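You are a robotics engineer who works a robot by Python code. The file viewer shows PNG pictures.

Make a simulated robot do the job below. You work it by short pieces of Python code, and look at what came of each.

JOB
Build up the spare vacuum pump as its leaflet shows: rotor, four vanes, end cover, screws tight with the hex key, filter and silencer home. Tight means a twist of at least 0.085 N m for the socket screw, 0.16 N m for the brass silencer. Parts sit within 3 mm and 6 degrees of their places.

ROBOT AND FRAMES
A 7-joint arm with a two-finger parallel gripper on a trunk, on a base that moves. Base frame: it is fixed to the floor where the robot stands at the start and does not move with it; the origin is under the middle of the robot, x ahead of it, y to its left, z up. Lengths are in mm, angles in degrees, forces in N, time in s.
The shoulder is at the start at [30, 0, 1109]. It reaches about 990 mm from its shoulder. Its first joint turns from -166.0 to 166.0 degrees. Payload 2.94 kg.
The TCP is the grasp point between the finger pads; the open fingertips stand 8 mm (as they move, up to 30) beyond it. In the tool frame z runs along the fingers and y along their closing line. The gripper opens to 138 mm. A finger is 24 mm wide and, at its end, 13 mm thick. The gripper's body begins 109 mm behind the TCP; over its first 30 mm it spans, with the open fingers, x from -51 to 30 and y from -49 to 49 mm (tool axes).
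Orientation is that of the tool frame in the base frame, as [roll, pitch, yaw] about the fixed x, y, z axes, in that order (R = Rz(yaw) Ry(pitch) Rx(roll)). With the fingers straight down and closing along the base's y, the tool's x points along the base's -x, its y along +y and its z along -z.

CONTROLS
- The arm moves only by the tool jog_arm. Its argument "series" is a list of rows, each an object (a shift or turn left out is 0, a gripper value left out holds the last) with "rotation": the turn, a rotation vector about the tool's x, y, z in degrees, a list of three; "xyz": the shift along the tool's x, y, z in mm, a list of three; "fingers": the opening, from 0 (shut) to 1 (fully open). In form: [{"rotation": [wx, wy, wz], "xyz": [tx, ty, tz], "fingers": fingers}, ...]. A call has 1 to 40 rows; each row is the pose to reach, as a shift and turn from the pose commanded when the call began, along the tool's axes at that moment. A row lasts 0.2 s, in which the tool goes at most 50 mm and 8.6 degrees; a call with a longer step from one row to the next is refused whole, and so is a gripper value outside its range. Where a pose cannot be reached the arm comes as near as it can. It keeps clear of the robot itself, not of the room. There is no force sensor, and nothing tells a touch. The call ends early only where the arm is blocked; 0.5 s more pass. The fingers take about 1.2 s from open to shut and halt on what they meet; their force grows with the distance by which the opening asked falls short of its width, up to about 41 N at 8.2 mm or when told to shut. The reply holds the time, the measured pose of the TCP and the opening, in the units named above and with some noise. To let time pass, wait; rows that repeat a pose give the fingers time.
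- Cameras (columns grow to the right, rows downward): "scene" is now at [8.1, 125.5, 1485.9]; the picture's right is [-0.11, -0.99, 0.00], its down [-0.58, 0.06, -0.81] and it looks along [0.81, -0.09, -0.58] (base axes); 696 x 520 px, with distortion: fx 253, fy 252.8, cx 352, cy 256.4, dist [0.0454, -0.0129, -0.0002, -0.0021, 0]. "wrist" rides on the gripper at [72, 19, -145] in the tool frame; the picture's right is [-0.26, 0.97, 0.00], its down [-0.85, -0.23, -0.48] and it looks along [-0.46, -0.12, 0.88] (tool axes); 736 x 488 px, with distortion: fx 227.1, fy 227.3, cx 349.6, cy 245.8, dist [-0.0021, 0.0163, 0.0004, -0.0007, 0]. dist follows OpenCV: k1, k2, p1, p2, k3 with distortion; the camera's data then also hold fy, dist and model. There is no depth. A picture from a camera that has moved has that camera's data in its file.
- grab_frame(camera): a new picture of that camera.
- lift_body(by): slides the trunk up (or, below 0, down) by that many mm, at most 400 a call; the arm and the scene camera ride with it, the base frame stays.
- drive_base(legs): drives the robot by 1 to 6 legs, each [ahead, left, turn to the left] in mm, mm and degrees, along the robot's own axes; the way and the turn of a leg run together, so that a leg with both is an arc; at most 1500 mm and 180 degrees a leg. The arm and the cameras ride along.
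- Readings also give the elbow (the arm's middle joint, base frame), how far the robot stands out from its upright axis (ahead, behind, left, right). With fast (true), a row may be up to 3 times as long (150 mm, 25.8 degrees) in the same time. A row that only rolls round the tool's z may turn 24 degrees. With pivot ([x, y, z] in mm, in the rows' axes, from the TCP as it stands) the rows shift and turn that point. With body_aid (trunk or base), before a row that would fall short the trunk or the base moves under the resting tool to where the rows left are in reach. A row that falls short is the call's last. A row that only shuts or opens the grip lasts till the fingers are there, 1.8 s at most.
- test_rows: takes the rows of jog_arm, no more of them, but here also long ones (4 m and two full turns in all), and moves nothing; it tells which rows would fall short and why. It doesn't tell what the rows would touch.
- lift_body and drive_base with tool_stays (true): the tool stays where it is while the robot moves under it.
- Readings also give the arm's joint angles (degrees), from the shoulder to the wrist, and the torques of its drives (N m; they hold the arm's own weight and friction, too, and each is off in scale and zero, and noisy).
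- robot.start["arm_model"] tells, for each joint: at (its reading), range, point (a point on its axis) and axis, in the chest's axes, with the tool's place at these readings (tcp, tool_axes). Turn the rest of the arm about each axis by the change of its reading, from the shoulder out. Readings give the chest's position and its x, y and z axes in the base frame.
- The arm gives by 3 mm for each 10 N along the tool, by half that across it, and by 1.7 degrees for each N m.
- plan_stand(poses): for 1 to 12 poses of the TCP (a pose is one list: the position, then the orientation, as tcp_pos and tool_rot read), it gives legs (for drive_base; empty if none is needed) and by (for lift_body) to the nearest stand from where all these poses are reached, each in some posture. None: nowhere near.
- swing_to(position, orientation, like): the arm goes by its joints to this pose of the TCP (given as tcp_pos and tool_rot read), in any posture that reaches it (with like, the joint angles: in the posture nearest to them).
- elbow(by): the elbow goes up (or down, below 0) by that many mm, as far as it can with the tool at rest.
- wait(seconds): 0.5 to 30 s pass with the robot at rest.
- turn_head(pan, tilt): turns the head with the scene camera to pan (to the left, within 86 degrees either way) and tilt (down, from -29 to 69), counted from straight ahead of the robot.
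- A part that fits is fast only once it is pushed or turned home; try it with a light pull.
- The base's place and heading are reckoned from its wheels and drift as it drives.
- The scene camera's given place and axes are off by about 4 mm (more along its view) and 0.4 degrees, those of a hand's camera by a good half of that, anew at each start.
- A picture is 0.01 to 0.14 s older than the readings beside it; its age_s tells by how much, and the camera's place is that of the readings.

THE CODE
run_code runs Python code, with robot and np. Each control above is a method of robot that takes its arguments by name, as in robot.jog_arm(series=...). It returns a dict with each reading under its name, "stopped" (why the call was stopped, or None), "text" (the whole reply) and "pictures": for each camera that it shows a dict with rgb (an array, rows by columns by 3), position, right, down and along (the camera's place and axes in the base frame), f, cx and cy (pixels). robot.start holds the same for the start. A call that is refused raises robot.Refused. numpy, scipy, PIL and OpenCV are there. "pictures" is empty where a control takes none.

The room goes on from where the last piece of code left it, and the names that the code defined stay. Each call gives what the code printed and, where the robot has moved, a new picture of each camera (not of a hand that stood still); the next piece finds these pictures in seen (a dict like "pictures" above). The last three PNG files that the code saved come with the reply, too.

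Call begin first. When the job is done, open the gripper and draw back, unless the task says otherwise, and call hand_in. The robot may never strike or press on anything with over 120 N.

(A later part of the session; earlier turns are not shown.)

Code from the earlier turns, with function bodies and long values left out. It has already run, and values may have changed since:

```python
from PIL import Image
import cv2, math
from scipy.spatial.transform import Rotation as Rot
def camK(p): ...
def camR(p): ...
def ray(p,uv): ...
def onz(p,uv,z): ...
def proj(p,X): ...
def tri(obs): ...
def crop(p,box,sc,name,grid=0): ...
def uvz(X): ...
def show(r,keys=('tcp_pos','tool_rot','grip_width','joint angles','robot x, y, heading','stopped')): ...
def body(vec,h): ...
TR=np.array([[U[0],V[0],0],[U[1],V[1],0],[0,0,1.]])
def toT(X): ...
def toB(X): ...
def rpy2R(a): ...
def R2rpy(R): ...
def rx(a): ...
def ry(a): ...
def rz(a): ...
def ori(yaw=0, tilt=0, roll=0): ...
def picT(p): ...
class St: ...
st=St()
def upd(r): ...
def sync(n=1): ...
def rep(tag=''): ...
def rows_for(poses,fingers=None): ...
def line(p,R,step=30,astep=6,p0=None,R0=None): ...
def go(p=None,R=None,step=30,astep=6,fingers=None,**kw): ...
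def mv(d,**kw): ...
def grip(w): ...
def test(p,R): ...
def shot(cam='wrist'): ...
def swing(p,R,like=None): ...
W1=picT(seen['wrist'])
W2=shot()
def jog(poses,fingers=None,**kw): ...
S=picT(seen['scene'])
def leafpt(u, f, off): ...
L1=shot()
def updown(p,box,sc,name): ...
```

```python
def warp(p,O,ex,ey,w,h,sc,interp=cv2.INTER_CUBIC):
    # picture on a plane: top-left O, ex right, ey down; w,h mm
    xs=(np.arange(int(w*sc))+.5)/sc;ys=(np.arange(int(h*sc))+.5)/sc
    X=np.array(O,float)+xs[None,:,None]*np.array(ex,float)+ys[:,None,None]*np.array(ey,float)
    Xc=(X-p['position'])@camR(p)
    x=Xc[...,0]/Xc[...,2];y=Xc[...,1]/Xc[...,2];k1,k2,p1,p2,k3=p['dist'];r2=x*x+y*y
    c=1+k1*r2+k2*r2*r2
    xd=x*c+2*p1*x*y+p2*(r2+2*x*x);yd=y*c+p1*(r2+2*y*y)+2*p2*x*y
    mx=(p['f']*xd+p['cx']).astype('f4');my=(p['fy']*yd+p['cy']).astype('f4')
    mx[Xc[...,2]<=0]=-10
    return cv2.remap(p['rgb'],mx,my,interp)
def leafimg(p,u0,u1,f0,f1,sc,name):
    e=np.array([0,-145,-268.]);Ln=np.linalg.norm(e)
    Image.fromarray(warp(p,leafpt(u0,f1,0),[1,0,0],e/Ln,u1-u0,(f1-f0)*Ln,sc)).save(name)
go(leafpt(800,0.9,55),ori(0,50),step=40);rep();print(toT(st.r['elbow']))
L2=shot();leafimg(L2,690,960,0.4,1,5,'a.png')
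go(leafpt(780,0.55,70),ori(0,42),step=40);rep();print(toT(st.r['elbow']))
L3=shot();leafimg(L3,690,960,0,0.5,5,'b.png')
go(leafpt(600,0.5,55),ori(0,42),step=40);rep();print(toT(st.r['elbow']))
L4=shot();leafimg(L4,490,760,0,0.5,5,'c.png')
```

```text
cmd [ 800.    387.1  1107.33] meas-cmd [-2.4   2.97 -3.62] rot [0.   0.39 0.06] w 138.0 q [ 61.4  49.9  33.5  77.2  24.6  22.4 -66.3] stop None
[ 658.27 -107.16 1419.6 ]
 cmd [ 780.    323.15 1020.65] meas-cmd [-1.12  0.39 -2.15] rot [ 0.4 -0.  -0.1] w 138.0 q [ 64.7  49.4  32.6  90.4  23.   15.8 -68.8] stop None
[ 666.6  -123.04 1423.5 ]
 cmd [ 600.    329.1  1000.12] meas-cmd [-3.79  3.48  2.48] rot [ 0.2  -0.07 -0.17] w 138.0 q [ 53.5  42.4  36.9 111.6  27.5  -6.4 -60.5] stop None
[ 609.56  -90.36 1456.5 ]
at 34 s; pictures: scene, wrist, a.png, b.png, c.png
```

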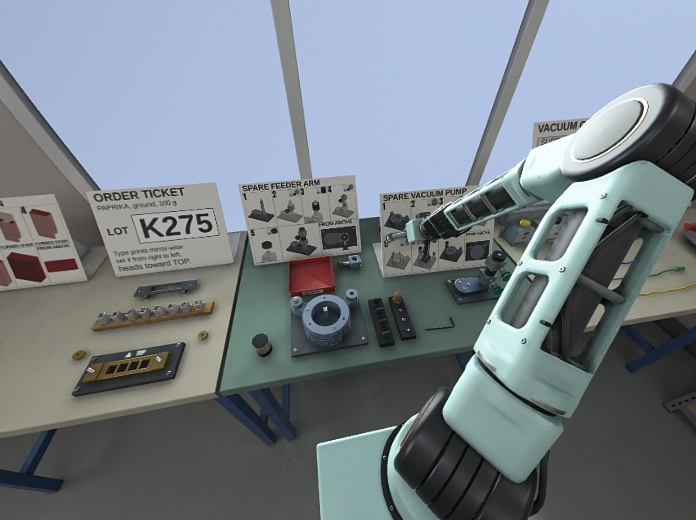

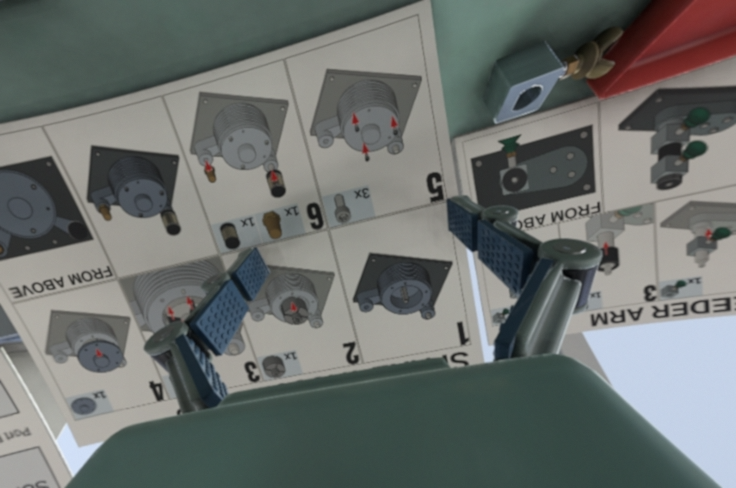

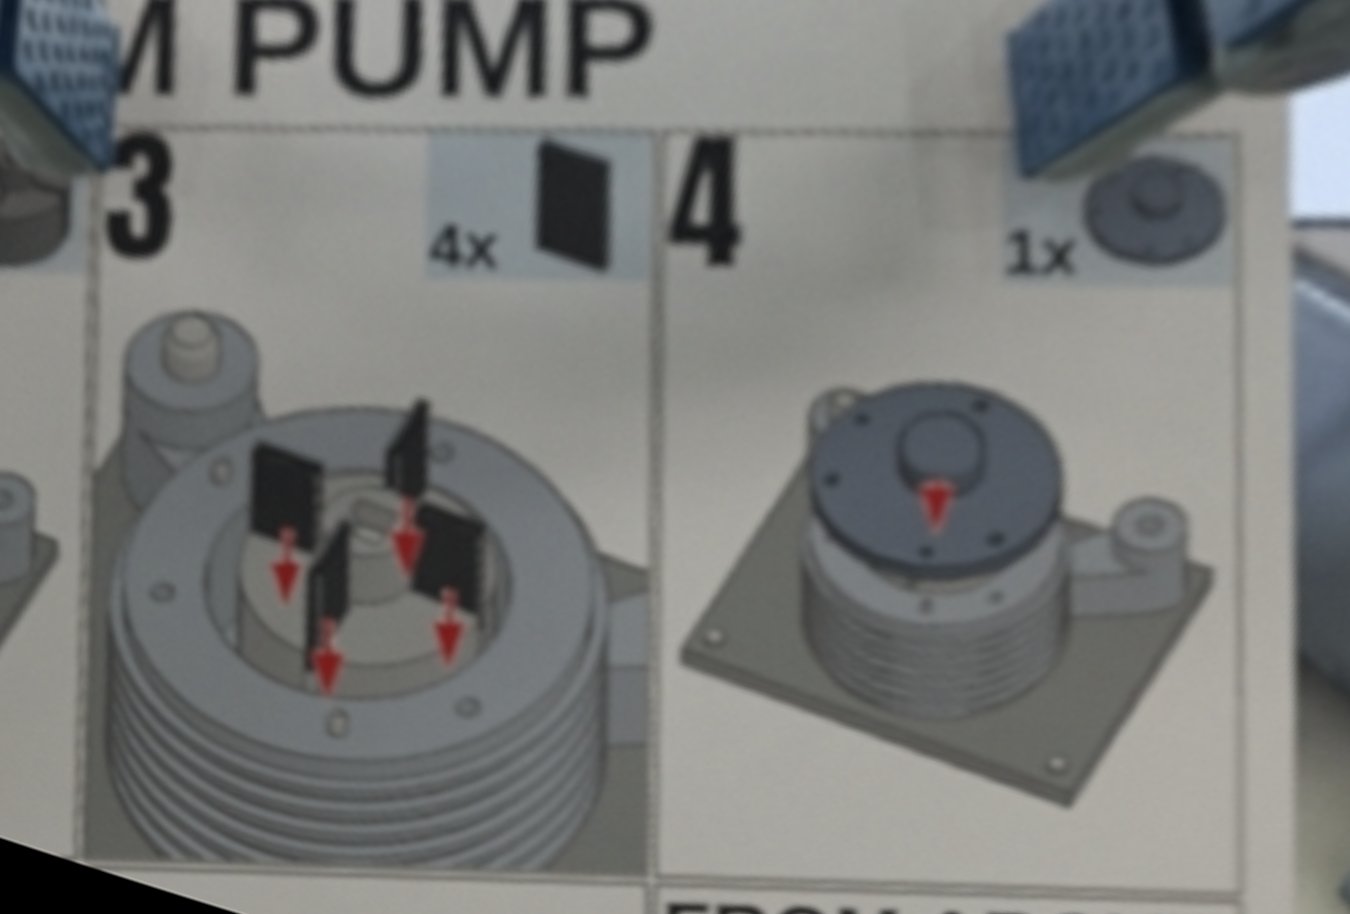

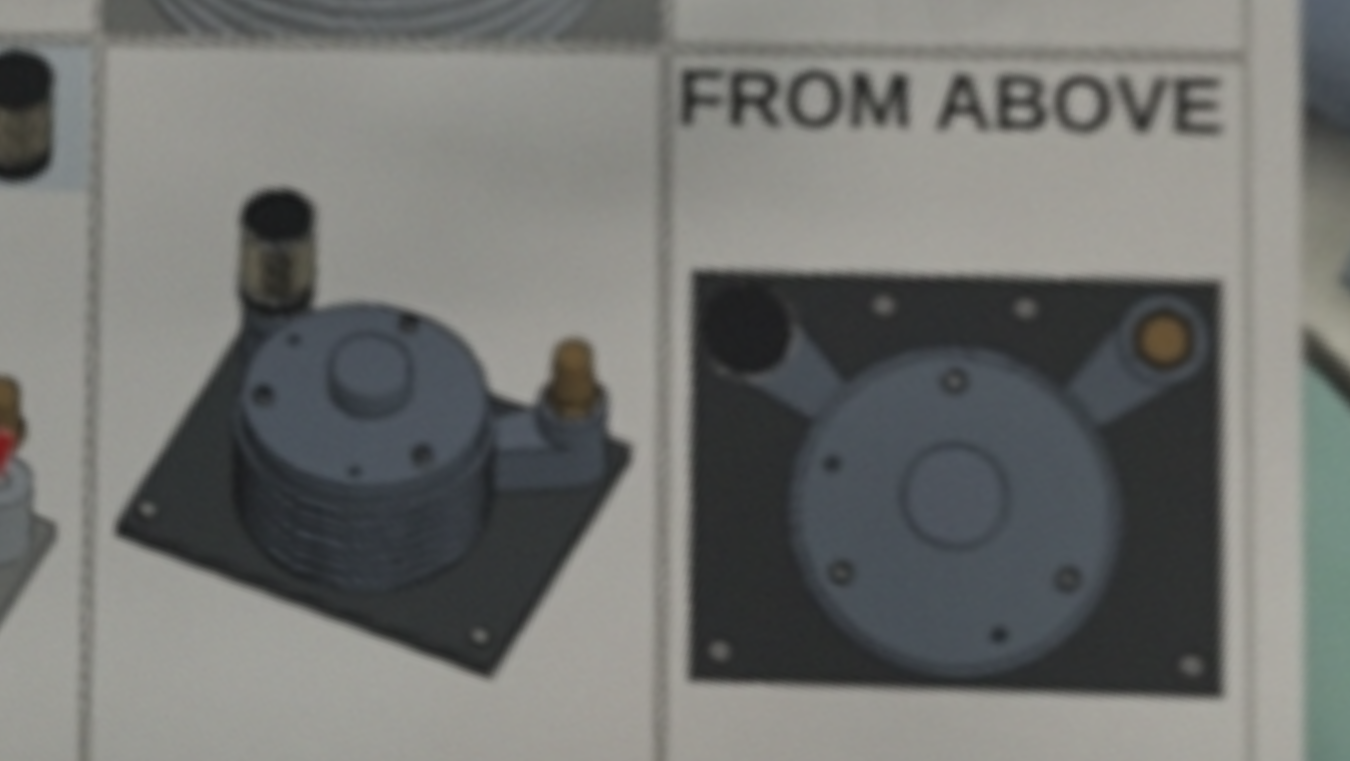

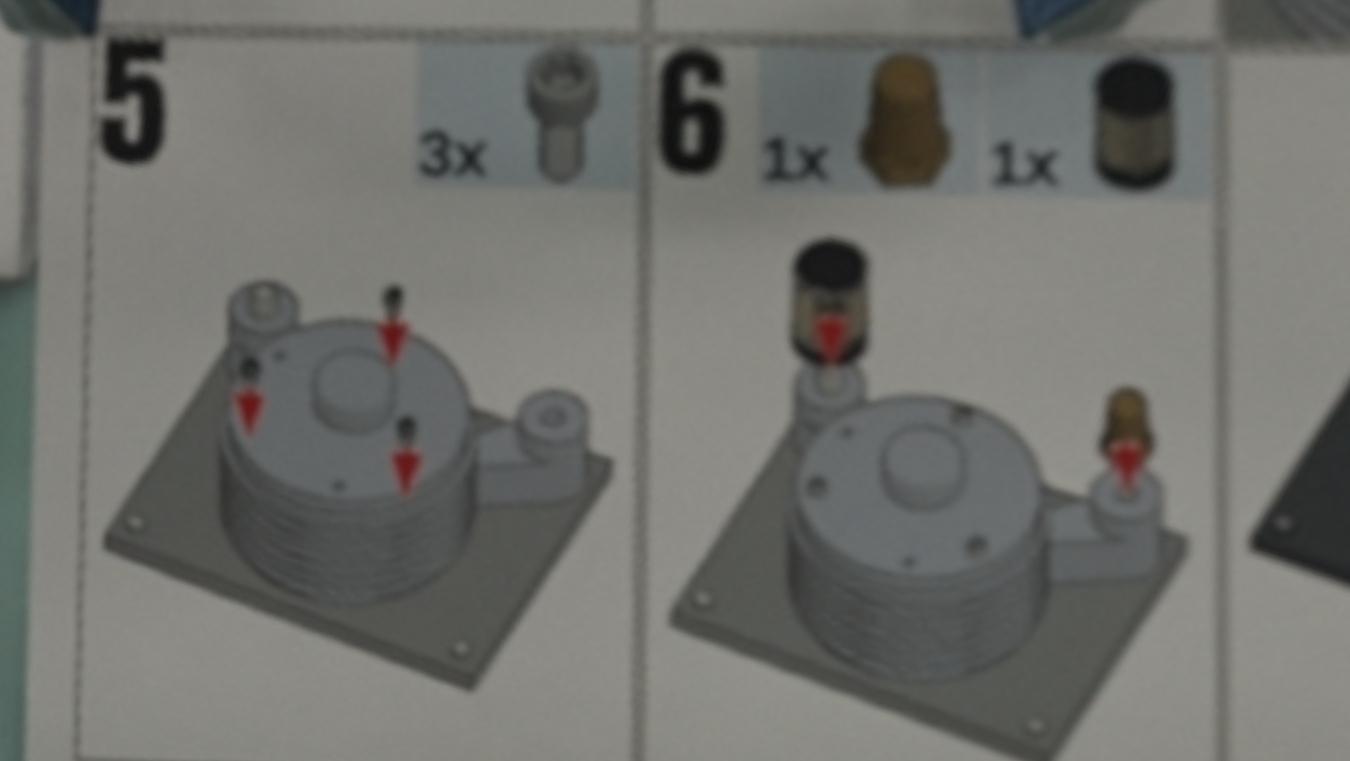

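```python
go([560,230,1100],ori(0,20),step=40);rep()
go([400,170,1050],ori(0,0),step=40);rep()
for i in range(4):
    upd(robot.wait(seconds=0.5));rep()
print(toT(st.r['elbow']))
P1=shot()
def topimg(p,u0,u1,v0,v1,z,sc,name=None,grid=10):
    a=warp(p,[u0,v1,z],[1,0,0],[0,-1,0],u1-u0,v1-v0,sc)
    from PIL import ImageDraw
    im=Image.fromarray(a)
    if grid:
        d=ImageDraw.Draw(im)
        for u in range(int(np.ceil(u0/grid))*grid,int(u1)+1,grid):
            X=(u-u0)*sc;d.text((X+2,2),str(u),fill=(255,255,0))
            for v in range(int(np.ceil(v0/grid))*grid,int(v1)+1,grid):
                Y=(v1-v)*sc;d.point([(X,Y),(X+1,Y),(X-1,Y),(X,Y+1),(X,Y-1)],fill=(255,255,0))
        for v in range(int(np.ceil(v0/grid))*grid,int(v1)+1,grid):
            d.text((2,(v1-v)*sc-5),str(v),fill=(255,255,0))
    if name: im.save(name)
    return im
topimg(P1,150,700,0,300,850,2.5,'a.png',50)
```

```text
cmd [ 560.  230. 1100.] meas-cmd [-2.19  1.19  1.  ] rot [ 0.4  -0.19 -0.17] w 138.0 q [ 12.4  16.4  -9.2 112.   17.1  33.7 -33. ] stop None
 cmd [ 400.  170. 1050.] meas-cmd [ 1.66  6.69 -5.2 ] rot [-0.2 -0.2 -0.1] w 138.0 q [ -8.5  21.8  -9.1 111.5   4.3  47.1  -2.4] stop None
 cmd [ 400.  170. 1050.] meas-cmd [ 1.87  6.91 -5.  ] rot [ 0.1 -0.   0. ] w 138.0 q [ -8.2  21.8  -9.  111.5   4.5  47.   -2.8] stop None
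 cmd [ 400.  170. 1050.] meas-cmd [ 1.94  6.98 -5.  ] rot [ 0.1 -0.   0. ] w 138.0 q [ -8.2  21.8  -9.  111.5   4.5  47.   -2.8] stop None
 cmd [ 400.  170. 1050.] meas-cmd [ 1.94  6.98 -5.  ] rot [ 0.1 -0.   0. ] w 138.0 q [ -8.2  21.8  -9.  111.5   4.5  47.   -2.8] stop None
 cmd [ 400.  170. 1050.] meas-cmd [ 1.94  6.98 -5.  ] rot [ 0.1 -0.   0. ] w 138.0 q [ -8.2  21.8  -9.  111.5   4.5  47.   -2.8] stop None
[ 393.79 -101.58 1530.9 ]
at 39 s; pictures: scene, wrist, a.png
```

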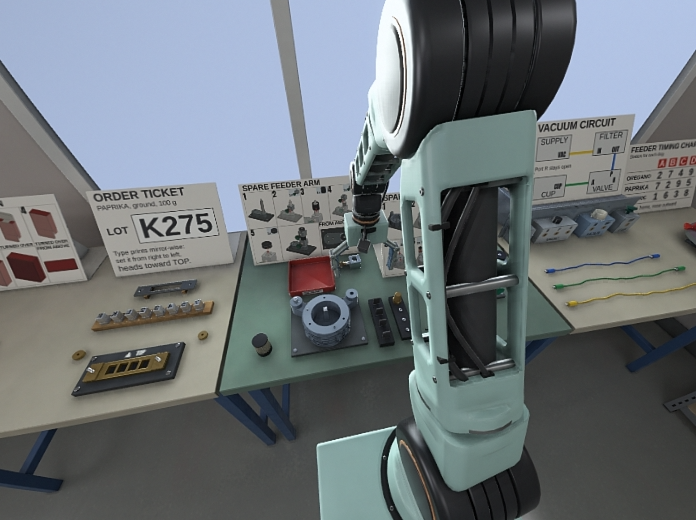

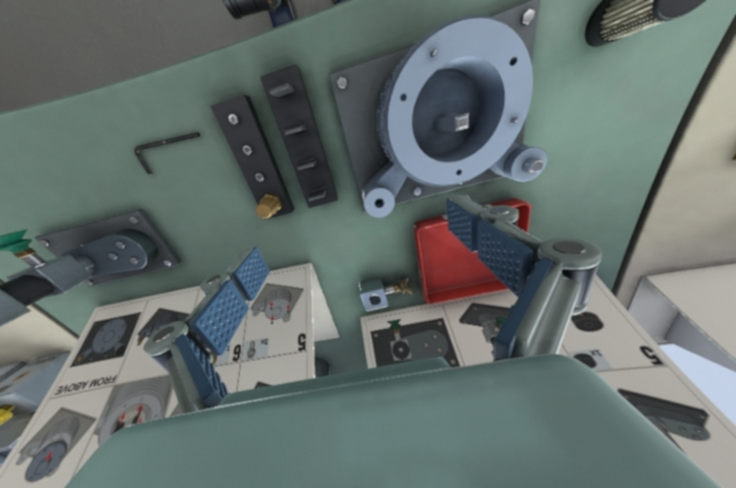

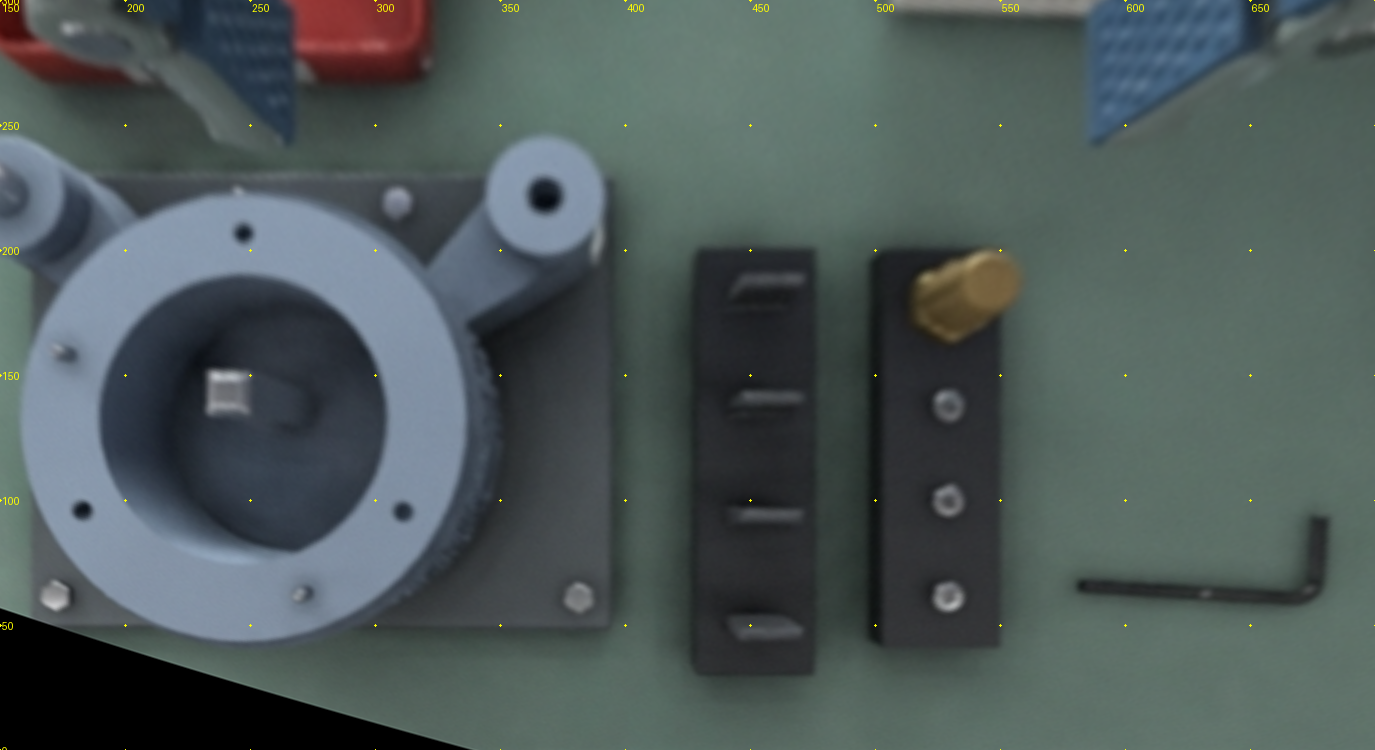

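```python
S=picT(seen['scene'])
print('port',tri([(S,(352,292.5)),(P1,(379.5,203))]))
print('shaft',tri([(S,(326,308)),(P1,(462,122))]))
print('stub',tri([(S,(296,298)),(P1,(537,165))]))
def settle(p=None,R=None,tol=0.25,n=3):
    # correct against the measured pose, in free air
    p=st.p.copy() if p is None else np.array(p,float); R=st.R.copy() if R is None else R
    for i in range(n):
        e=np.linalg.norm(st.mp-p); a=np.degrees(np.linalg.norm(Rot.from_matrix(st.mR@R.T).as_rotvec()))
        if e<tol and a<0.25: break
        sync(); go(p,R)
    st.p=p;st.R=R
def air(p=None,R=None,step=40,astep=7,tol=None,**kw):
    p=st.p.copy() if p is None else np.array(p,float); R=st.R.copy() if R is None else R
    go(p,R,step=step,astep=astep,**kw)
    if tol: settle(p,R,tol)
    elif np.linalg.norm(st.mp-p)>1.5: settle(p,R,1.0,1)
def snap(cam='wrist'):
    upd(robot.wait(seconds=0.5)); p=shot(cam); p['tp']=st.mp.copy(); p['tR']=st.mR.copy(); p['w']=st.w; p['q']=st.q.copy(); return p
sync()
air([290,150,1010],ori(0,0),tol=0.3);rep()
CV=[snap()]
p=CV[0];print(p['tR'].T@(p['position']-p['tp']));print(p['tR'].T@camR(p))
```

```text
port (array([371.64, 204.31, 899.33]), array([2.22, 2.22]))
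shaft (array([281.96, 131.22, 941.97]), array([2.91, 2.91]))
stub (array([193.75, 198.7 , 920.84]), array([2.87, 2.87]))
 cmd [ 290.  150. 1010.] meas-cmd [-0.46 -0.5   0.7 ] rot [-0.1 -0.   0. ] w 138.0 q [-20.8  24.2  -5.8 114.7   3.6  41.3  13.2] stop None
[  70.12   20.05 -145.68]
[[-0.26 -0.85 -0.46]
 [ 0.97 -0.23 -0.12]
 [ 0.   -0.48  0.88]]
at 42 s; pictures: scene, wrist
```

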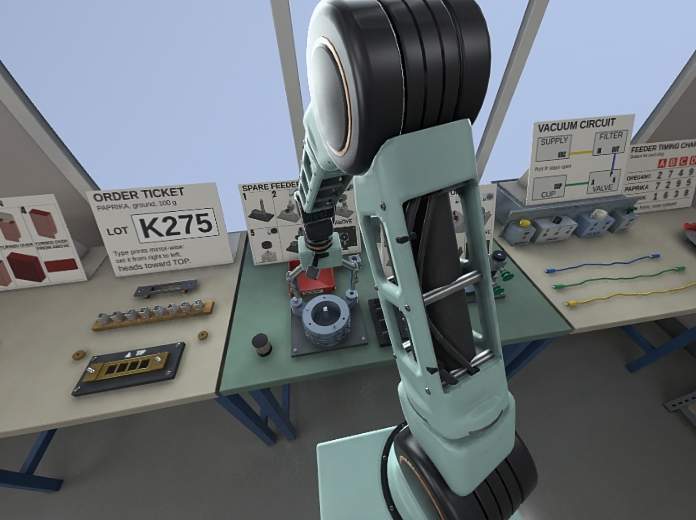

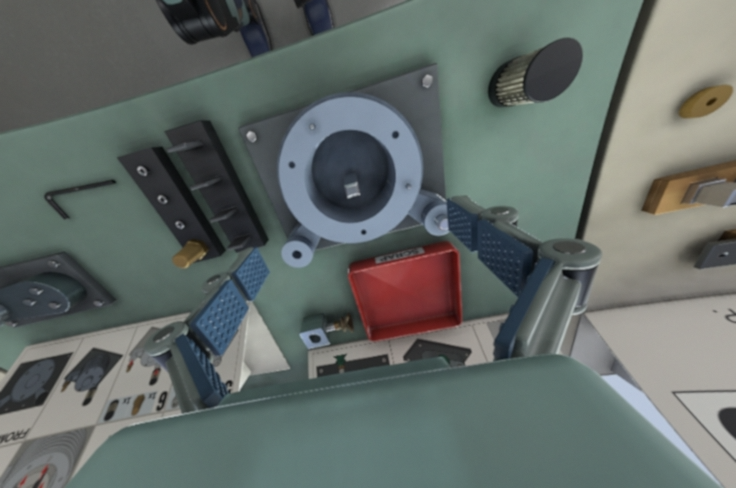

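```python
views=[([290,140,970],0,0),([290,140,975],-45,0),([290,140,975],-90,0),([290,140,975],-135,0),([330,120,1040],-90,15),([290,150,980],0,20),([340,190,990],0,-15),([290,140,975],45,0),([290,140,975],90,0),([290,140,975],140,0),([260,150,1040],90,15),([400,150,975],45,0),([480,150,960],0,0),([480,130,960],-60,0),([480,130,960],60,0)]
for P,y,t in views:
    air(P,ori(y,t))
    p=snap();CV.append(p)
    print(P,y,t,p['tp']-P,p['tR'].T@(p['position']-p['tp']),Rot.from_matrix((CV[0]['tR'].T@camR(CV[0])).T@(p['tR'].T@camR(p))).as_rotvec(degrees=True),st.q)
def sheet(ps,name,cols=3,sc=1):
    ims=[p['rgb'] if isinstance(p,dict) else np.array(p) for p in ps]
    while len(ims)%cols: ims.append(np.zeros_like(ims[0]))
    a=np.vstack([np.hstack(ims[i:i+cols]) for i in range(0,len(ims),cols)])
    im=Image.fromarray(a); im.resize((int(im.width*sc),int(im.height*sc)),Image.LANCZOS).save(name)
sheet(CV,'a.png',4,0.6)
```

```text
[290, 140, 970] 0 0 [ 0.84 -0.82 -1.2 ] [  70.89   19.55 -145.58] [-0.05 -0.04  0.1 ] [-20.5  27.8  -5.1 117.9   4.2  34.5  12.8]
[290, 140, 975] -45 0 [ 0.77  0.1  -0.3 ] [  69.7    19.46 -144.44] [-0.02  0.15  0.12] [-29.4  27.8 -16.  118.3  13.1  35.1  49.7]
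[290, 140, 975] -90 0 [ 0.91 -0.04 -0.3 ] [  71.6    19.9  -144.02] [-0.31  0.07  0.26] [-38.8  29.6 -27.  118.3  21.9  36.5  87.4]
[290, 140, 975] -135 0 [ 1.12  0.32 -0.2 ] [  72.06   19.83 -144.16] [-0.09 -0.15  0.11] [-47.2  32.4 -37.6 118.1  31.2  39.2 124.6]
[330, 120, 1040] -90 15 [-1.55  1.   -0.5 ] [  71.91   21.66 -143.23] [ 0.03 -0.06  0.17] [-55.7  24.6 -41.1 117.8   2.4  47.4 105.4]
[290, 150, 980] 0 20 [0.59 0.85 1.2 ] [  70.84   19.28 -144.98] [ 0.1   0.11 -0.03] [-31.2  20.8 -12.3 132.8 -18.4   8.5  38.7]
[340, 190, 990] 0 -15 [1.01 0.7  1.7 ] [  71.41   18.25 -144.84] [0.03 0.12 0.24] [-1.1 39.1  8.2 94.4 -3.4 61.7 10.7]
[290, 140, 975] 45 0 [-1.49  0.1  -1.2 ] [  70.58   17.23 -144.99] [ 0.08 -0.11  0.11] [ -0.9  28.4  18.1 117.7 -14.3  35.8 -16. ]
[290, 140, 975] 90 0 [-1.7  -0.54 -1.6 ] [  72.73   19.3  -146.05] [-0.05  0.09  0.12] [  7.6  30.3  28.6 117.5 -23.3  37.9 -53. ]
[290, 140, 975] 140 0 [-0.5  -0.04 -0.7 ] [  73.38   19.92 -145.82] [-0.02  0.01  0.08] [ 17.1  33.4  40.2 117.8 -33.7  40.4 -94.5]
[260, 150, 1040] 90 15 [ 1.39  0.11 -0.1 ] [  71.95   18.5  -145.45] [0.01 0.14 0.05] [ 26.1  26.4  43.6 116.3  -5.   39.9 -72. ]
[400, 150, 975] 45 0 [-1.07 -1.46  0.3 ] [  71.31   17.5  -143.96] [-0.03 -0.01  0.15] [ 13.7  27.2  17.4 119.6 -13.9  34.9 -31.2]
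[480, 150, 960] 0 0 [-1.81  0.45 -1.5 ] [  70.78   18.09 -145.86] [-0.1   0.11  0.1 ] [ 13.9  29.1   5.1 118.3  -4.9  32.7  -5.1]
[480, 130, 960] -60 0 [-0.18 -0.62  0.6 ] [  71.19   20.3  -146.75] [-0.08 -0.02  0.07] [  1.4  27.  -10.2 122.3   8.6  31.2  42.5]
[480, 130, 960] 60 0 [ 0.17 -0.55  0.6 ] [  71.34   18.93 -145.64] [-0.1  -0.04  0.09] [ 26.8  28.   19.1 122.1 -16.7  32.4 -55.1]
at 85 s; pictures: scene, wrist, a.png
```

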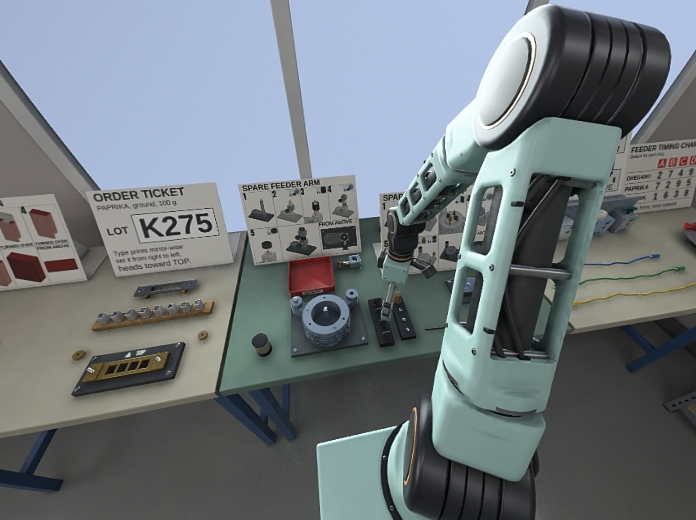

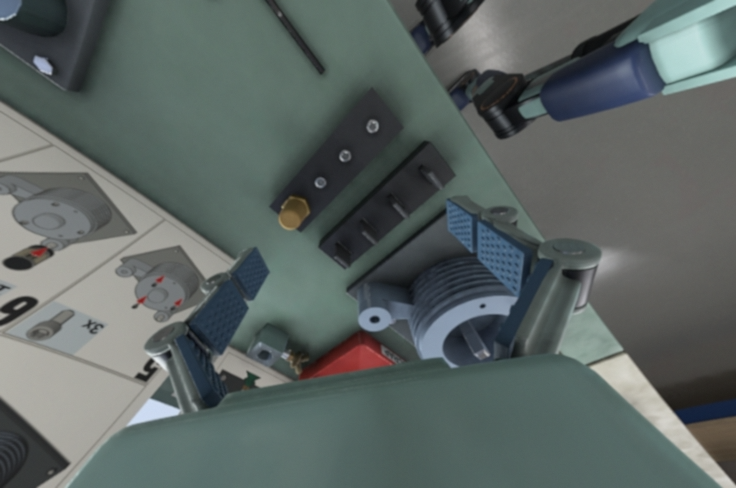

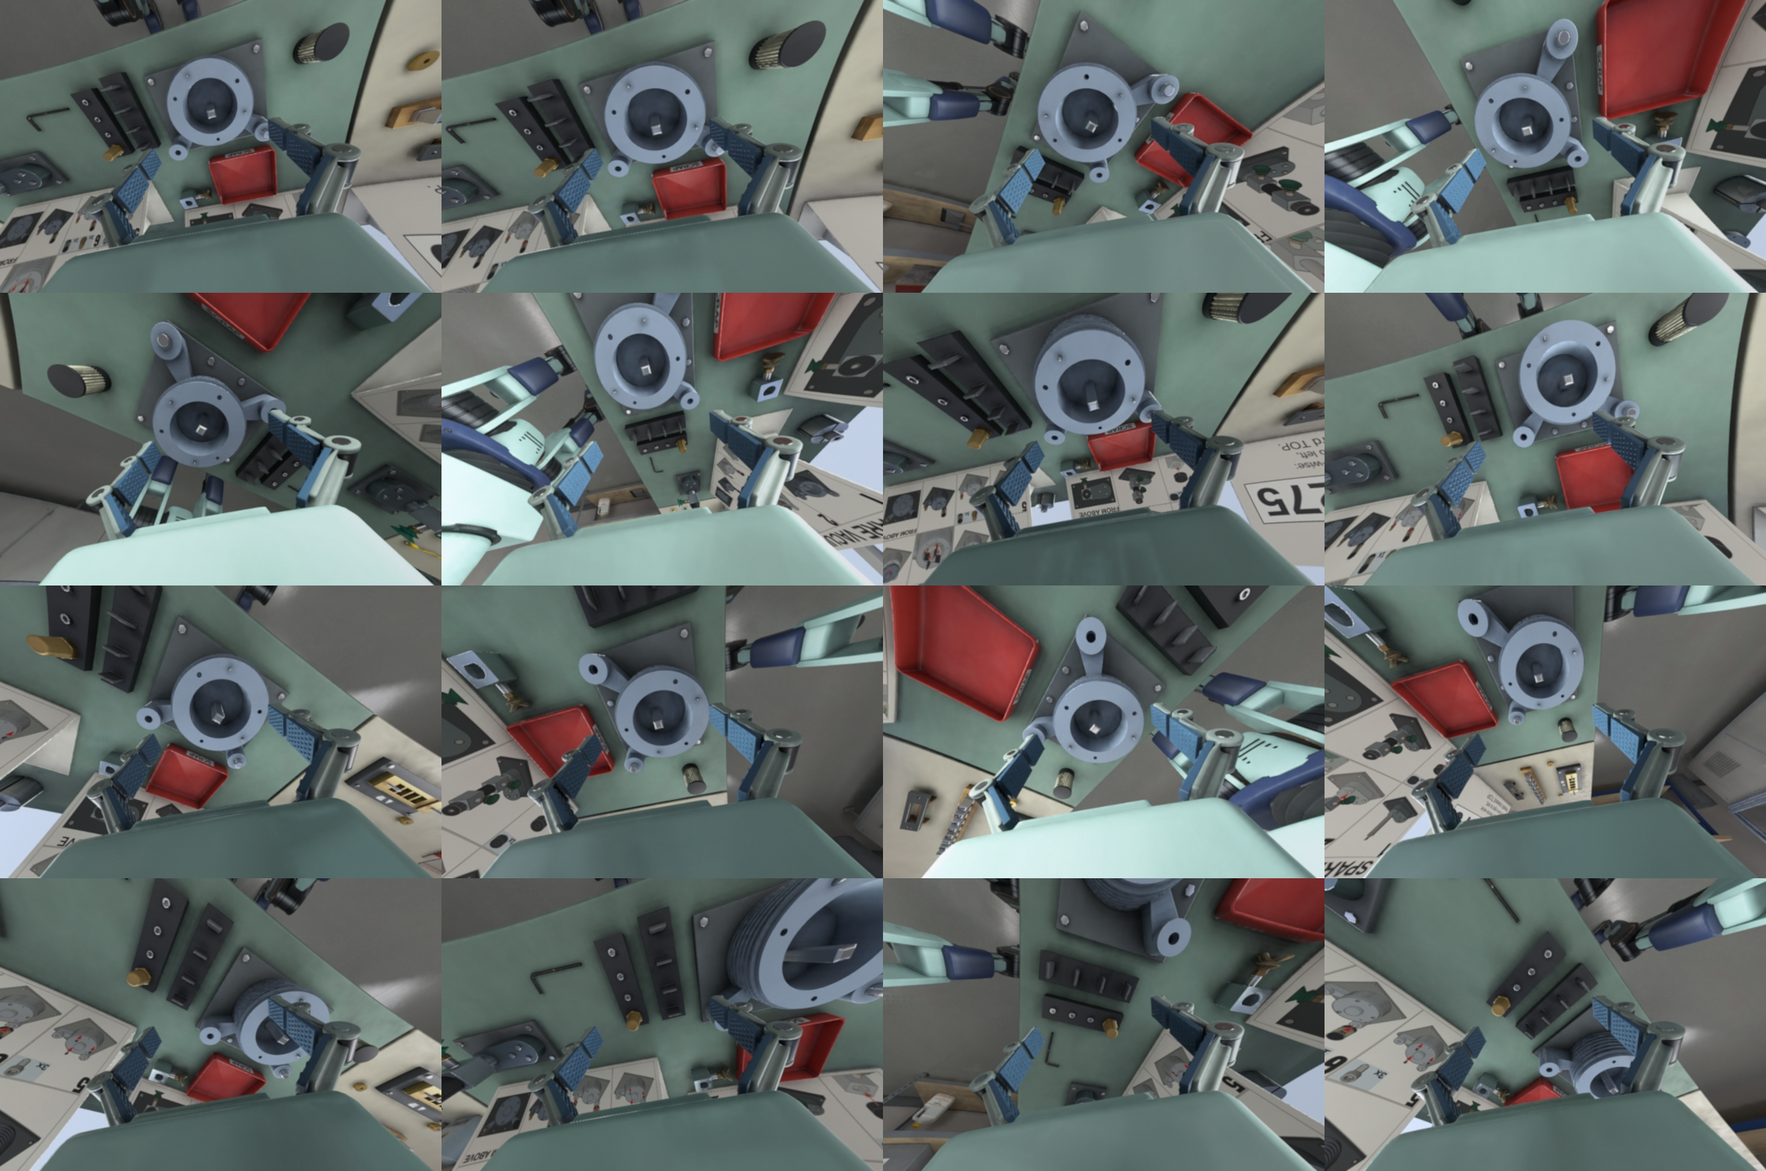

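```python
from scipy.optimize import least_squares
from scipy import ndimage as ndi
import pickle
pickle.dump(CV,open('CV.pkl','wb'))
F={}
F['hA']=tri([(CV[0],(363.5,232.5)),(P1,(458.7,172.5))])[0]
F['hB']=tri([(CV[0],(395,134.5)),(P1,(513.5,61))])[0]
F['hC']=tri([(CV[0],(291.5,164.7)),(P1,(403.5,97.3))])[0]
F['port']=tri([(CV[0],(297,255)),(P1,(379.5,203))])[0]
F['bL']=tri([(CV[0],(427.5,81)),(P1,(528,17))])[0]
F['bR']=tri([(CV[0],(251.5,136)),(P1,(342,82.5))])[0]
F['s1']=tri([(CV[0],(142.5,171)),(P1,(233.5,118.5))])[0]
F['s2']=tri([(CV[0],(162,199)),(P1,(247,150))])[0]
F['s3']=tri([(CV[0],(180,226)),(P1,(259.5,178))])[0]
for k in F: print(k,F[k])
tiles=[]
for k in F:
    for p in CV:
        X=F[k];tiles.append(np.array(topimg(p,X[0]-12,X[0]+12,X[1]-12,X[1]+12,X[2],4,grid=0)))
sheet(tiles,'a.png',16,1)
```

```text
hA [282.18 181.55 937.53]
hB [233.91  98.27 937.17]
hC [329.65  98.15 938.55]
port [370.16 200.67 914.19]
bL [180.87  63.82 864.03]
bR [381.26  63.22 868.32]
s1 [515.5   65.31 879.84]
s2 [517.52 100.16 877.6 ]
s3 [516.66 136.6  879.67]
at 85 s; pictures: a.png
```

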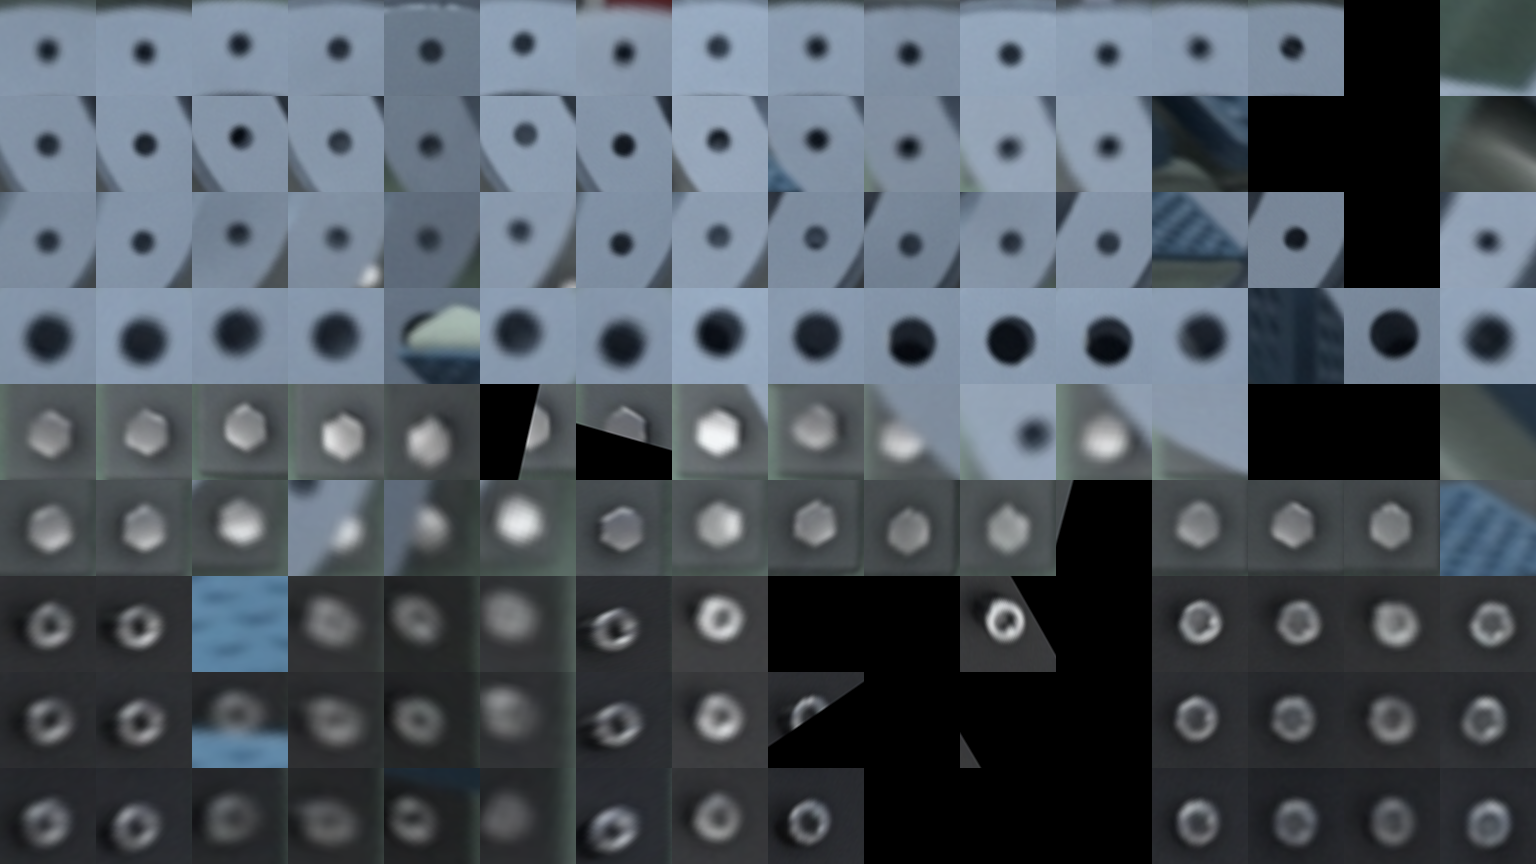

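```python
def gray(a): return a.astype('f4').mean(-1)
def blob(p,X,r,dark=True,it=2):
    X=np.array(X,float)
    for _ in range(it):
        h=r*1.8;sc=8
        g=gray(warp(p,[X[0]-h,X[1]+h,X[2]],[1,0,0],[0,-1,0],2*h,2*h,sc))
        n=g.shape[0];yy,xx=np.mgrid[:n,:n];xs=(xx+.5)/sc-h;ys=h-(yy+.5)/sc;rr=np.hypot(xs,ys)
        if not dark: g=-g
        ring=g[(rr>r*1.45)&(rr<r*1.75)];bg=np.median(ring);lo=np.percentile(g[rr<r*1.2],15)
        w=np.clip(((bg-g)/(bg-lo+1e-6)-0.25)/0.35,0,1)*(rr<r*1.6)
        if w.sum()<5: return None
        X=X+np.array([(w*xs).sum()/w.sum(),(w*ys).sum()/w.sum(),0])
    return X,dict(con=bg-lo,ring=ring.std(),r=np.sqrt(w.sum()/np.pi)/sc)
def sample(p,X):
    uv=proj(p,X.reshape(-1,3)).reshape(-1,2)
    if 'g' not in p: p['g']=p['rgb'].astype('f4')
    out=np.stack([ndi.map_coordinates(p['g'][...,c],[uv[:,1],uv[:,0]],order=1,cval=np.nan) for c in range(3)],-1)
    return out.reshape(X.shape[:-1]+(3,))
def circ_edges(p,C,R,sign,n=90,span=3,minc=12,angs=None):
    a=np.linspace(0,2*np.pi,n,endpoint=False) if angs is None else np.radians(angs)
    t=np.arange(-span-1,span+1.01,0.1);d=np.stack([np.cos(a),np.sin(a),0*a],1)
    X=np.array(C)+d[:,None,:]*(R+t)[None,:,None]
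    g=sample(p,X).mean(-1);g1=ndi.gaussian_filter1d(g,5,axis=1,order=1)*10
    g1=np.abs(g1) if sign==0 else g1*sign
    out=[]
    for i in range(len(a)):
        if np.isnan(g1[i]).any(): continue
        j=np.argmax(g1[i,10:-10])+10
        if j in(10,len(t)-11) or g1[i,j]<minc: continue
        out.append(X[i,j])
    return np.array(out).reshape(-1,3)
def fitcirc(P,R=None):
    c=P[:,:2].mean(0)
    if R is None:
        A=np.c_[2*P[:,:2],np.ones(len(P))];s_=np.linalg.lstsq(A,(P[:,:2]**2).sum(1),rcond=None)[0];c=s_[:2]
        r=least_squares(lambda x:np.hypot(*(P[:,:2]-x[:2]).T)-x[2],[c[0],c[1],np.hypot(*(P[:,:2]-c).T).mean()],loss='cauchy',f_scale=0.25);return r.x,np.median(np.abs(r.fun))
    r=least_squares(lambda x:np.hypot(*(P[:,:2]-x[:2]).T)-R,c,loss='cauchy',f_scale=0.25);return np.r_[r.x,R],np.median(np.abs(r.fun))
OB=[];EB=[]
for i,p in enumerate(CV):
    got={}
    for k,r_ in [('hA',3.2),('hB',3.2),('hC',3.2),('port',6.5)]:
        b=blob(p,F[k],r_,it=4)
        if b and b[1]['con']>50 and b[1]['ring']<8 and abs(b[1]['r']-r_)<1.0 and np.linalg.norm(b[0]-F[k])<5:
            OB.append((i,k,proj(p,b[0])));got[k]=b[0]
    if all(k in got for k in('hA','hB','hC')):
        c=(got['hA']+got['hB']+got['hC'])/3
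        e1=circ_edges(p,c,42,1,minc=6);e2=circ_edges(p,c,65.5,-1,minc=6)
        print(i,list(got),c,fitcirc(e1),fitcirc(e2),len(e1),len(e2))
    else: print(i,list(got))
```

```text
0 ['hA', 'hB', 'hC', 'port'] [281.93 125.57 937.75] (array([282.06, 125.53,  42.85]), np.float64(0.08336003209029741)) (array([282.08, 125.71,  66.67]), np.float64(0.10575674507599331)) 87 90
1 ['hA', 'hB', 'hC', 'port'] [281.98 125.34 937.75] (array([282.12, 125.23,  42.68]), np.float64(0.07142633479509186)) (array([282.22, 125.38,  66.17]), np.float64(0.09223339719299162)) 89 90
2 ['hA', 'hB', 'hC', 'port'] [281.81 127.31 937.75] (array([282.04, 127.21,  42.78]), np.float64(0.0641861698293269)) (array([282.21, 127.25,  66.27]), np.float64(0.061753126751412424)) 78 85
3 ['hA', 'hB', 'hC', 'port'] [282.63 126.21 937.75] (array([282.7 , 126.14,  42.82]), np.float64(0.06746707227351578)) (array([282.84, 126.11,  66.34]), np.float64(0.0797633255629222)) 67 85
4 ['hA', 'hB', 'hC'] [281.44 125.65 937.75] (array([281.6 , 125.42,  42.9 ]), np.float64(0.0743775660953716)) (array([281.43, 125.54,  66.43]), np.float64(0.17801602932757987)) 57 89
5 ['hA', 'hB', 'hC', 'port'] [280.65 127.88 937.75] (array([280.74, 127.84,  42.41]), np.float64(0.04728439638383719)) (array([280.88, 127.74,  65.72]), np.float64(0.08452554506254728)) 66 83
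6 ['hA', 'hB', 'hC', 'port'] [281.71 125.07 937.75] (array([281.83, 124.97,  42.71]), np.float64(0.06143220787771497)) (array([281.88, 125.22,  66.27]), np.float64(0.12702658016009138)) 90 90
7 ['hA', 'hB', 'hC', 'port'] [281.57 126.69 937.75] (array([281.57, 126.57,  42.81]), np.float64(0.0818629493716827)) (array([281.69, 126.71,  66.39]), np.float64(0.09333180056116674)) 76 86
8 ['hA', 'hB', 'hC', 'port'] [282.09 126.55 937.75] (array([282.25, 126.52,  42.64]), np.float64(0.07794504270235336)) (array([282.19, 126.69,  66.12]), np.float64(0.09791851950456021)) 89 89
9 ['hA', 'hB', 'hC', 'port'] [281.31 124.74 937.75] (array([281.45, 124.69,  42.88]), np.float64(0.07134020956550913)) (array([281.4 , 124.87,  66.43]), np.float64(0.15083752170986742)) 84 86
10 ['hA', 'hB', 'hC', 'port'] [282.51 124.85 937.75] (array([282.7 , 124.64,  42.8 ]), np.float64(0.07341250045493908)) (array([282.67, 124.86,  66.37]), np.float64(0.11653751022346626)) 74 87
11 ['hA', 'hB', 'hC', 'port'] [283.01 124.93 937.75] (array([283.21, 124.9 ,  42.58]), np.float64(0.08614123835417331)) (array([283.12, 124.98,  66.06]), np.float64(0.09735996362663002)) 83 89
12 ['hA', 'port']
13 ['hA', 'hC']
14 ['port']
15 ['hC', 'port']
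at 85 s; pictures: none, as the robot has not moved
```

```python
def nrm(p,uv):
    K,D=camK(p); n=cv2.undistortPointsIter(np.array(uv,float).reshape(-1,1,2),K,D,None,None,(cv2.TERM_CRITERIA_COUNT,20,0)).reshape(-1,2)
    return np.c_[n,np.ones(len(n))]
use=list(range(12))
EO={}
for i in use:
    p=CV[i];hs=[onz(p,uv,937.75) for (j,k,uv) in OB if j==i and k[0]=='h'];c=np.mean(hs,0)
    EO[i]=dict(b=nrm(p,proj(p,circ_edges(p,c,42.8,1,span=1.5,minc=8,n=48))),o=nrm(p,proj(p,circ_edges(p,c,66.3,-1,span=1.5,minc=8,n=48))))
    pt=[onz(p,uv,F['port'][2]) for (j,k,uv) in OB if j==i and k=='port']
    if pt:
        e=circ_edges(p,pt[0],17,-1,span=3,minc=8,n=24);print(i,fitcirc(e),len(e));EO[i]['p']=nrm(p,proj(p,e))
PO=[(i,k,nrm(CV[i],uv)[0]) for i,k,uv in OB if i in use]
def plane(o,R,n,z):
    d=n@R.T; return o+d*((z-o[2])/d[...,2])[...,None]
CAM0=np.array([72,19,-145.]);RC0=Rot.from_matrix(np.array([p['tR'].T@camR(p) for p in CV])).mean().as_matrix()
CAM0=np.mean([p['tR'].T@(p['position']-p['tp']) for p in CV],0);print(CAM0)
def unpack(x):
    g=dict(c=x[0:2],z=x[2],Rb=x[3],Ro=x[4],hA=x[5:7],hB=x[7:9],hC=x[9:11],port=x[11:13],zp=x[13],Rp=x[14],dt=x[15:18],dr=x[18:21])
    return g,x[21:].reshape(-1,6)
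def poseof(i,ps): return CV[i]['position']+ps[i,:3],Rot.from_rotvec(np.radians(ps[i,3:])).as_matrix()@camR(CV[i])
def resid(x,full=False):
    g,ps=unpack(x);r=[];pr=[]
    for i in use:
        o,R=poseof(i,ps)
        for key,c,z,Rr in [('b',g['c'],g['z'],g['Rb']),('o',g['c'],g['z'],g['Ro']),('p',g['port'],g['zp'],g['Rp'])]:
            if key in EO[i]:
                X=plane(o,R,EO[i][key],z);r.append((np.hypot(*(X[:,:2]-c).T)-Rr)/0.2)
        for j,k,n in PO:
            if j==i: r.append((plane(o,R,n,g['zp'] if k=='port' else g['z'])[:2]-g[k])/0.12)
        Rt=R@Rot.from_rotvec(np.radians(g['dr'])).as_matrix().T@RC0.T; tp=o-Rt@(CAM0+g['dt'])
        p=CV[i];Rg=camR(p)@RC0.T;tg=p['position']-Rg@CAM0
        pr.append(np.r_[tp-p['tp'],Rot.from_matrix(Rt@p['tR'].T).as_rotvec(degrees=True),tp-tg,Rot.from_matrix(Rt@Rg.T).as_rotvec(degrees=True)])
    pr=np.array(pr)
    if full: return np.concatenate(r),pr
    r=np.concatenate(r); r=np.sign(r)*np.sqrt(2*np.log1p(r*r/2)*1.0)
    return np.r_[r,(pr/np.array([.6]*3+[.1]*3+[.6]*3+[.1]*3)).ravel(),g['dt']/2.5,g['dr']/0.3]
x0=np.r_[282,126,937.7,42.7,66.3,F['hA'][:2],F['hB'][:2],F['hC'][:2],F['port'],17,np.zeros(6),np.zeros(6*len(use))]
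sol=least_squares(resid,x0);g,ps=unpack(sol.x)
print(g);r_,pr=resid(sol.x,True);print(np.median(abs(r_)));print(pr);print(pr.std(0))
print(np.sqrt(np.diag(np.linalg.inv(sol.jac.T@sol.jac)))[:21])
```

```text
0 (array([370.2 , 199.92,  19.11]), np.float64(0.19086026062668182)) 24
1 (array([369.96, 199.01,  19.  ]), np.float64(0.13184337421034975)) 24
2 (array([369.51, 201.29,  19.07]), np.float64(0.15563046418178672)) 22
3 (array([370.17, 200.35,  19.07]), np.float64(0.09019856549472394)) 21
5 (array([367.64, 201.38,  18.9 ]), np.float64(0.09468548322267978)) 21
6 (array([369.66, 198.41,  19.04]), np.float64(0.17729696344870227)) 20
7 (array([370.21, 201.2 ,  19.16]), np.float64(0.06809149378530677)) 23
8 (array([370.42, 200.46,  19.03]), np.float64(0.10700896687607653)) 23
9 (array([370.  , 199.04,  19.03]), np.float64(0.05434717950386947)) 24
10 (array([370.92, 199.43,  18.98]), np.float64(0.08317518440586369)) 24
11 (array([371.17, 199.24,  19.  ]), np.float64(0.044796653773946815)) 24
[  71.36   19.23 -145.09]
{'c': array([282.11, 125.55]), 'z': np.float64(936.0177450692038), 'Rb': np.float64(42.19949751167422), 'Ro': np.float64(65.43123840357491), 'hA': array([282.24, 179.93]), 'hB': array([234.88,  98.5 ]), 'hC': array([329.14,  98.26]), 'port': array([369.37, 199.52]), 'zp': np.float64(910.8879502554229), 'Rp': np.float64(18.93378037019572), 'dt': array([-0.77, -1.61,  4.04]), 'dr': array([0.18, 0.26, 0.03])}
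0.4610324901750751
[[-0.87  1.33 -0.52  0.04 -0.03  0.02 -0.1   0.2  -1.06  0.1   0.03 -0.07]
 [-0.61  0.84  1.07  0.04 -0.02  0.01 -0.46  0.38  0.57  0.05  0.03  0.03]
 [ 0.78  0.33 -0.37  0.03  0.08  0.01 -0.03 -1.31  0.29 -0.07  0.01 -0.04]
 [ 0.26  0.16 -0.51  0.02 -0.12 -0.07 -0.2  -0.45  0.21 -0.02  0.18  0.04]
 [ 0.43  0.16 -0.69 -0.09  0.03 -0.01  0.88 -0.4   0.17  0.03 -0.08  0.07]
 [-0.11  0.45 -0.96 -0.05  0.06 -0.1   0.14 -1.82  1.11 -0.04 -0.02 -0.01]
 [-0.54 -0.01  0.01 -0.1   0.05  0.13 -0.17 -0.34  0.2   0.03  0.06 -0.03]
 [-0.12 -0.89 -1.24 -0.06  0.07  0.01 -0.8  -0.66 -0.95 -0.03 -0.07  0.12]
 [ 0.75  0.7   0.32 -0.05 -0.07 -0.   -0.59 -1.2   0.57 -0.01  0.08  0.07]
 [ 1.2   0.09  0.81 -0.05  0.02  0.05 -0.08  0.34 -0.17  0.01 -0.01  0.02]
 [ 1.05  1.17  0.84  0.04  0.02 -0.   -0.78  0.02  0.12  0.01  0.03 -0.02]
 [ 0.32  0.63  0.16 -0.06  0.01 -0.02 -0.35  0.26  0.03 -0.    0.04 -0.15]]
[0.64 0.57 0.72 0.05 0.06 0.06 0.44 0.69 0.58 0.04 0.07 0.07]
[0.14 0.15 0.82 0.16 0.25 0.18 0.2  0.28 0.26 0.22 0.23 0.36 0.32 0.87
 0.07 0.29 0.25 0.89 0.04 0.09 0.13]
at 85 s; pictures: none, as the robot has not moved
```

```python
G=dict(g)
CAM=CAM0+g['dt'];RC=RC0@Rot.from_rotvec(np.radians(g['dr'])).as_matrix()
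def fix(p):
    # fuse both pose readings, apply the hand-eye correction
    if 'raw' in p: return p
    q=dict(p);q['raw']=True
    Rg=camR(p)@RC0.T;tg=p['position']-Rg@CAM0
    if 'tp' in p:
        Rt=Rot.from_matrix([Rg,p['tR']]).mean().as_matrix();tp=(tg+p['tp'])/2
    else: Rt,tp=Rg,tg
    return setpose(q,tp,Rt)
def setpose(q,tp,Rt):
    q['tp']=np.array(tp);q['tR']=Rt;q['position']=tp+Rt@CAM;M=Rt@RC
    q['right'],q['down'],q['along']=M.T
    return q
snap0=snap
def snap(): return fix(snap0())
air([600,60,1080],ori(60,0))
air([760,-100,1080],ori(110,0));rep()
B1=snap()
air([760,-60,980],ori(110,25));rep()
B2=snap()
sheet([B1,B2],'a.png',1,1.6)
print(st.r['text'])
```

```text
cmd [ 760. -100. 1080.] meas-cmd [ 0.56  0.76 -0.9 ] rot [-0.03  0.09 -0.1 ] w 138.0 q [  76.    11.3   12.2  120.3   -3.2   48.8 -171.5] stop None
 cmd [760. -60. 980.] meas-cmd [-0.43  0.78 -0.5 ] rot [-0.32  0.1  -0.17] w 138.0 q [  72.6   41.3   14.4   97.3   -5.5   67.5 -165.7] stop None
time_s: 91.8
tcp_pos: [855.7, -548.7, 979.9]
tool_rot: [179.8, 25.0, -25.6]
grip_width: 138.0
joint angles: [72.7, 41.1, 14.5, 97.5, -5.4, 67.2, -165.8]
joint torques: [0.1, -16.47, 0.82, -3.52, 0.18, 0.74, 0.12]
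elbow: [697.9, -563.0, 1458.1]
trunk travel left (down, up): [-429.0, 24.0]
robot x, y, heading: [440.5, -465.4, 45.5]
stands out: [335.0, 283.0, 283.0, 517.0]
chest position: [442.0, -468.1, 1210.8]
chest axes: [[0.7049, 0.7094, 0.0], [-0.7094, 0.7049, 0.0], [0.0, 0.0, 1.0]]
head pan, tilt: [-9.9, 44.9]
at 92 s; pictures: scene, wrist, a.png
```

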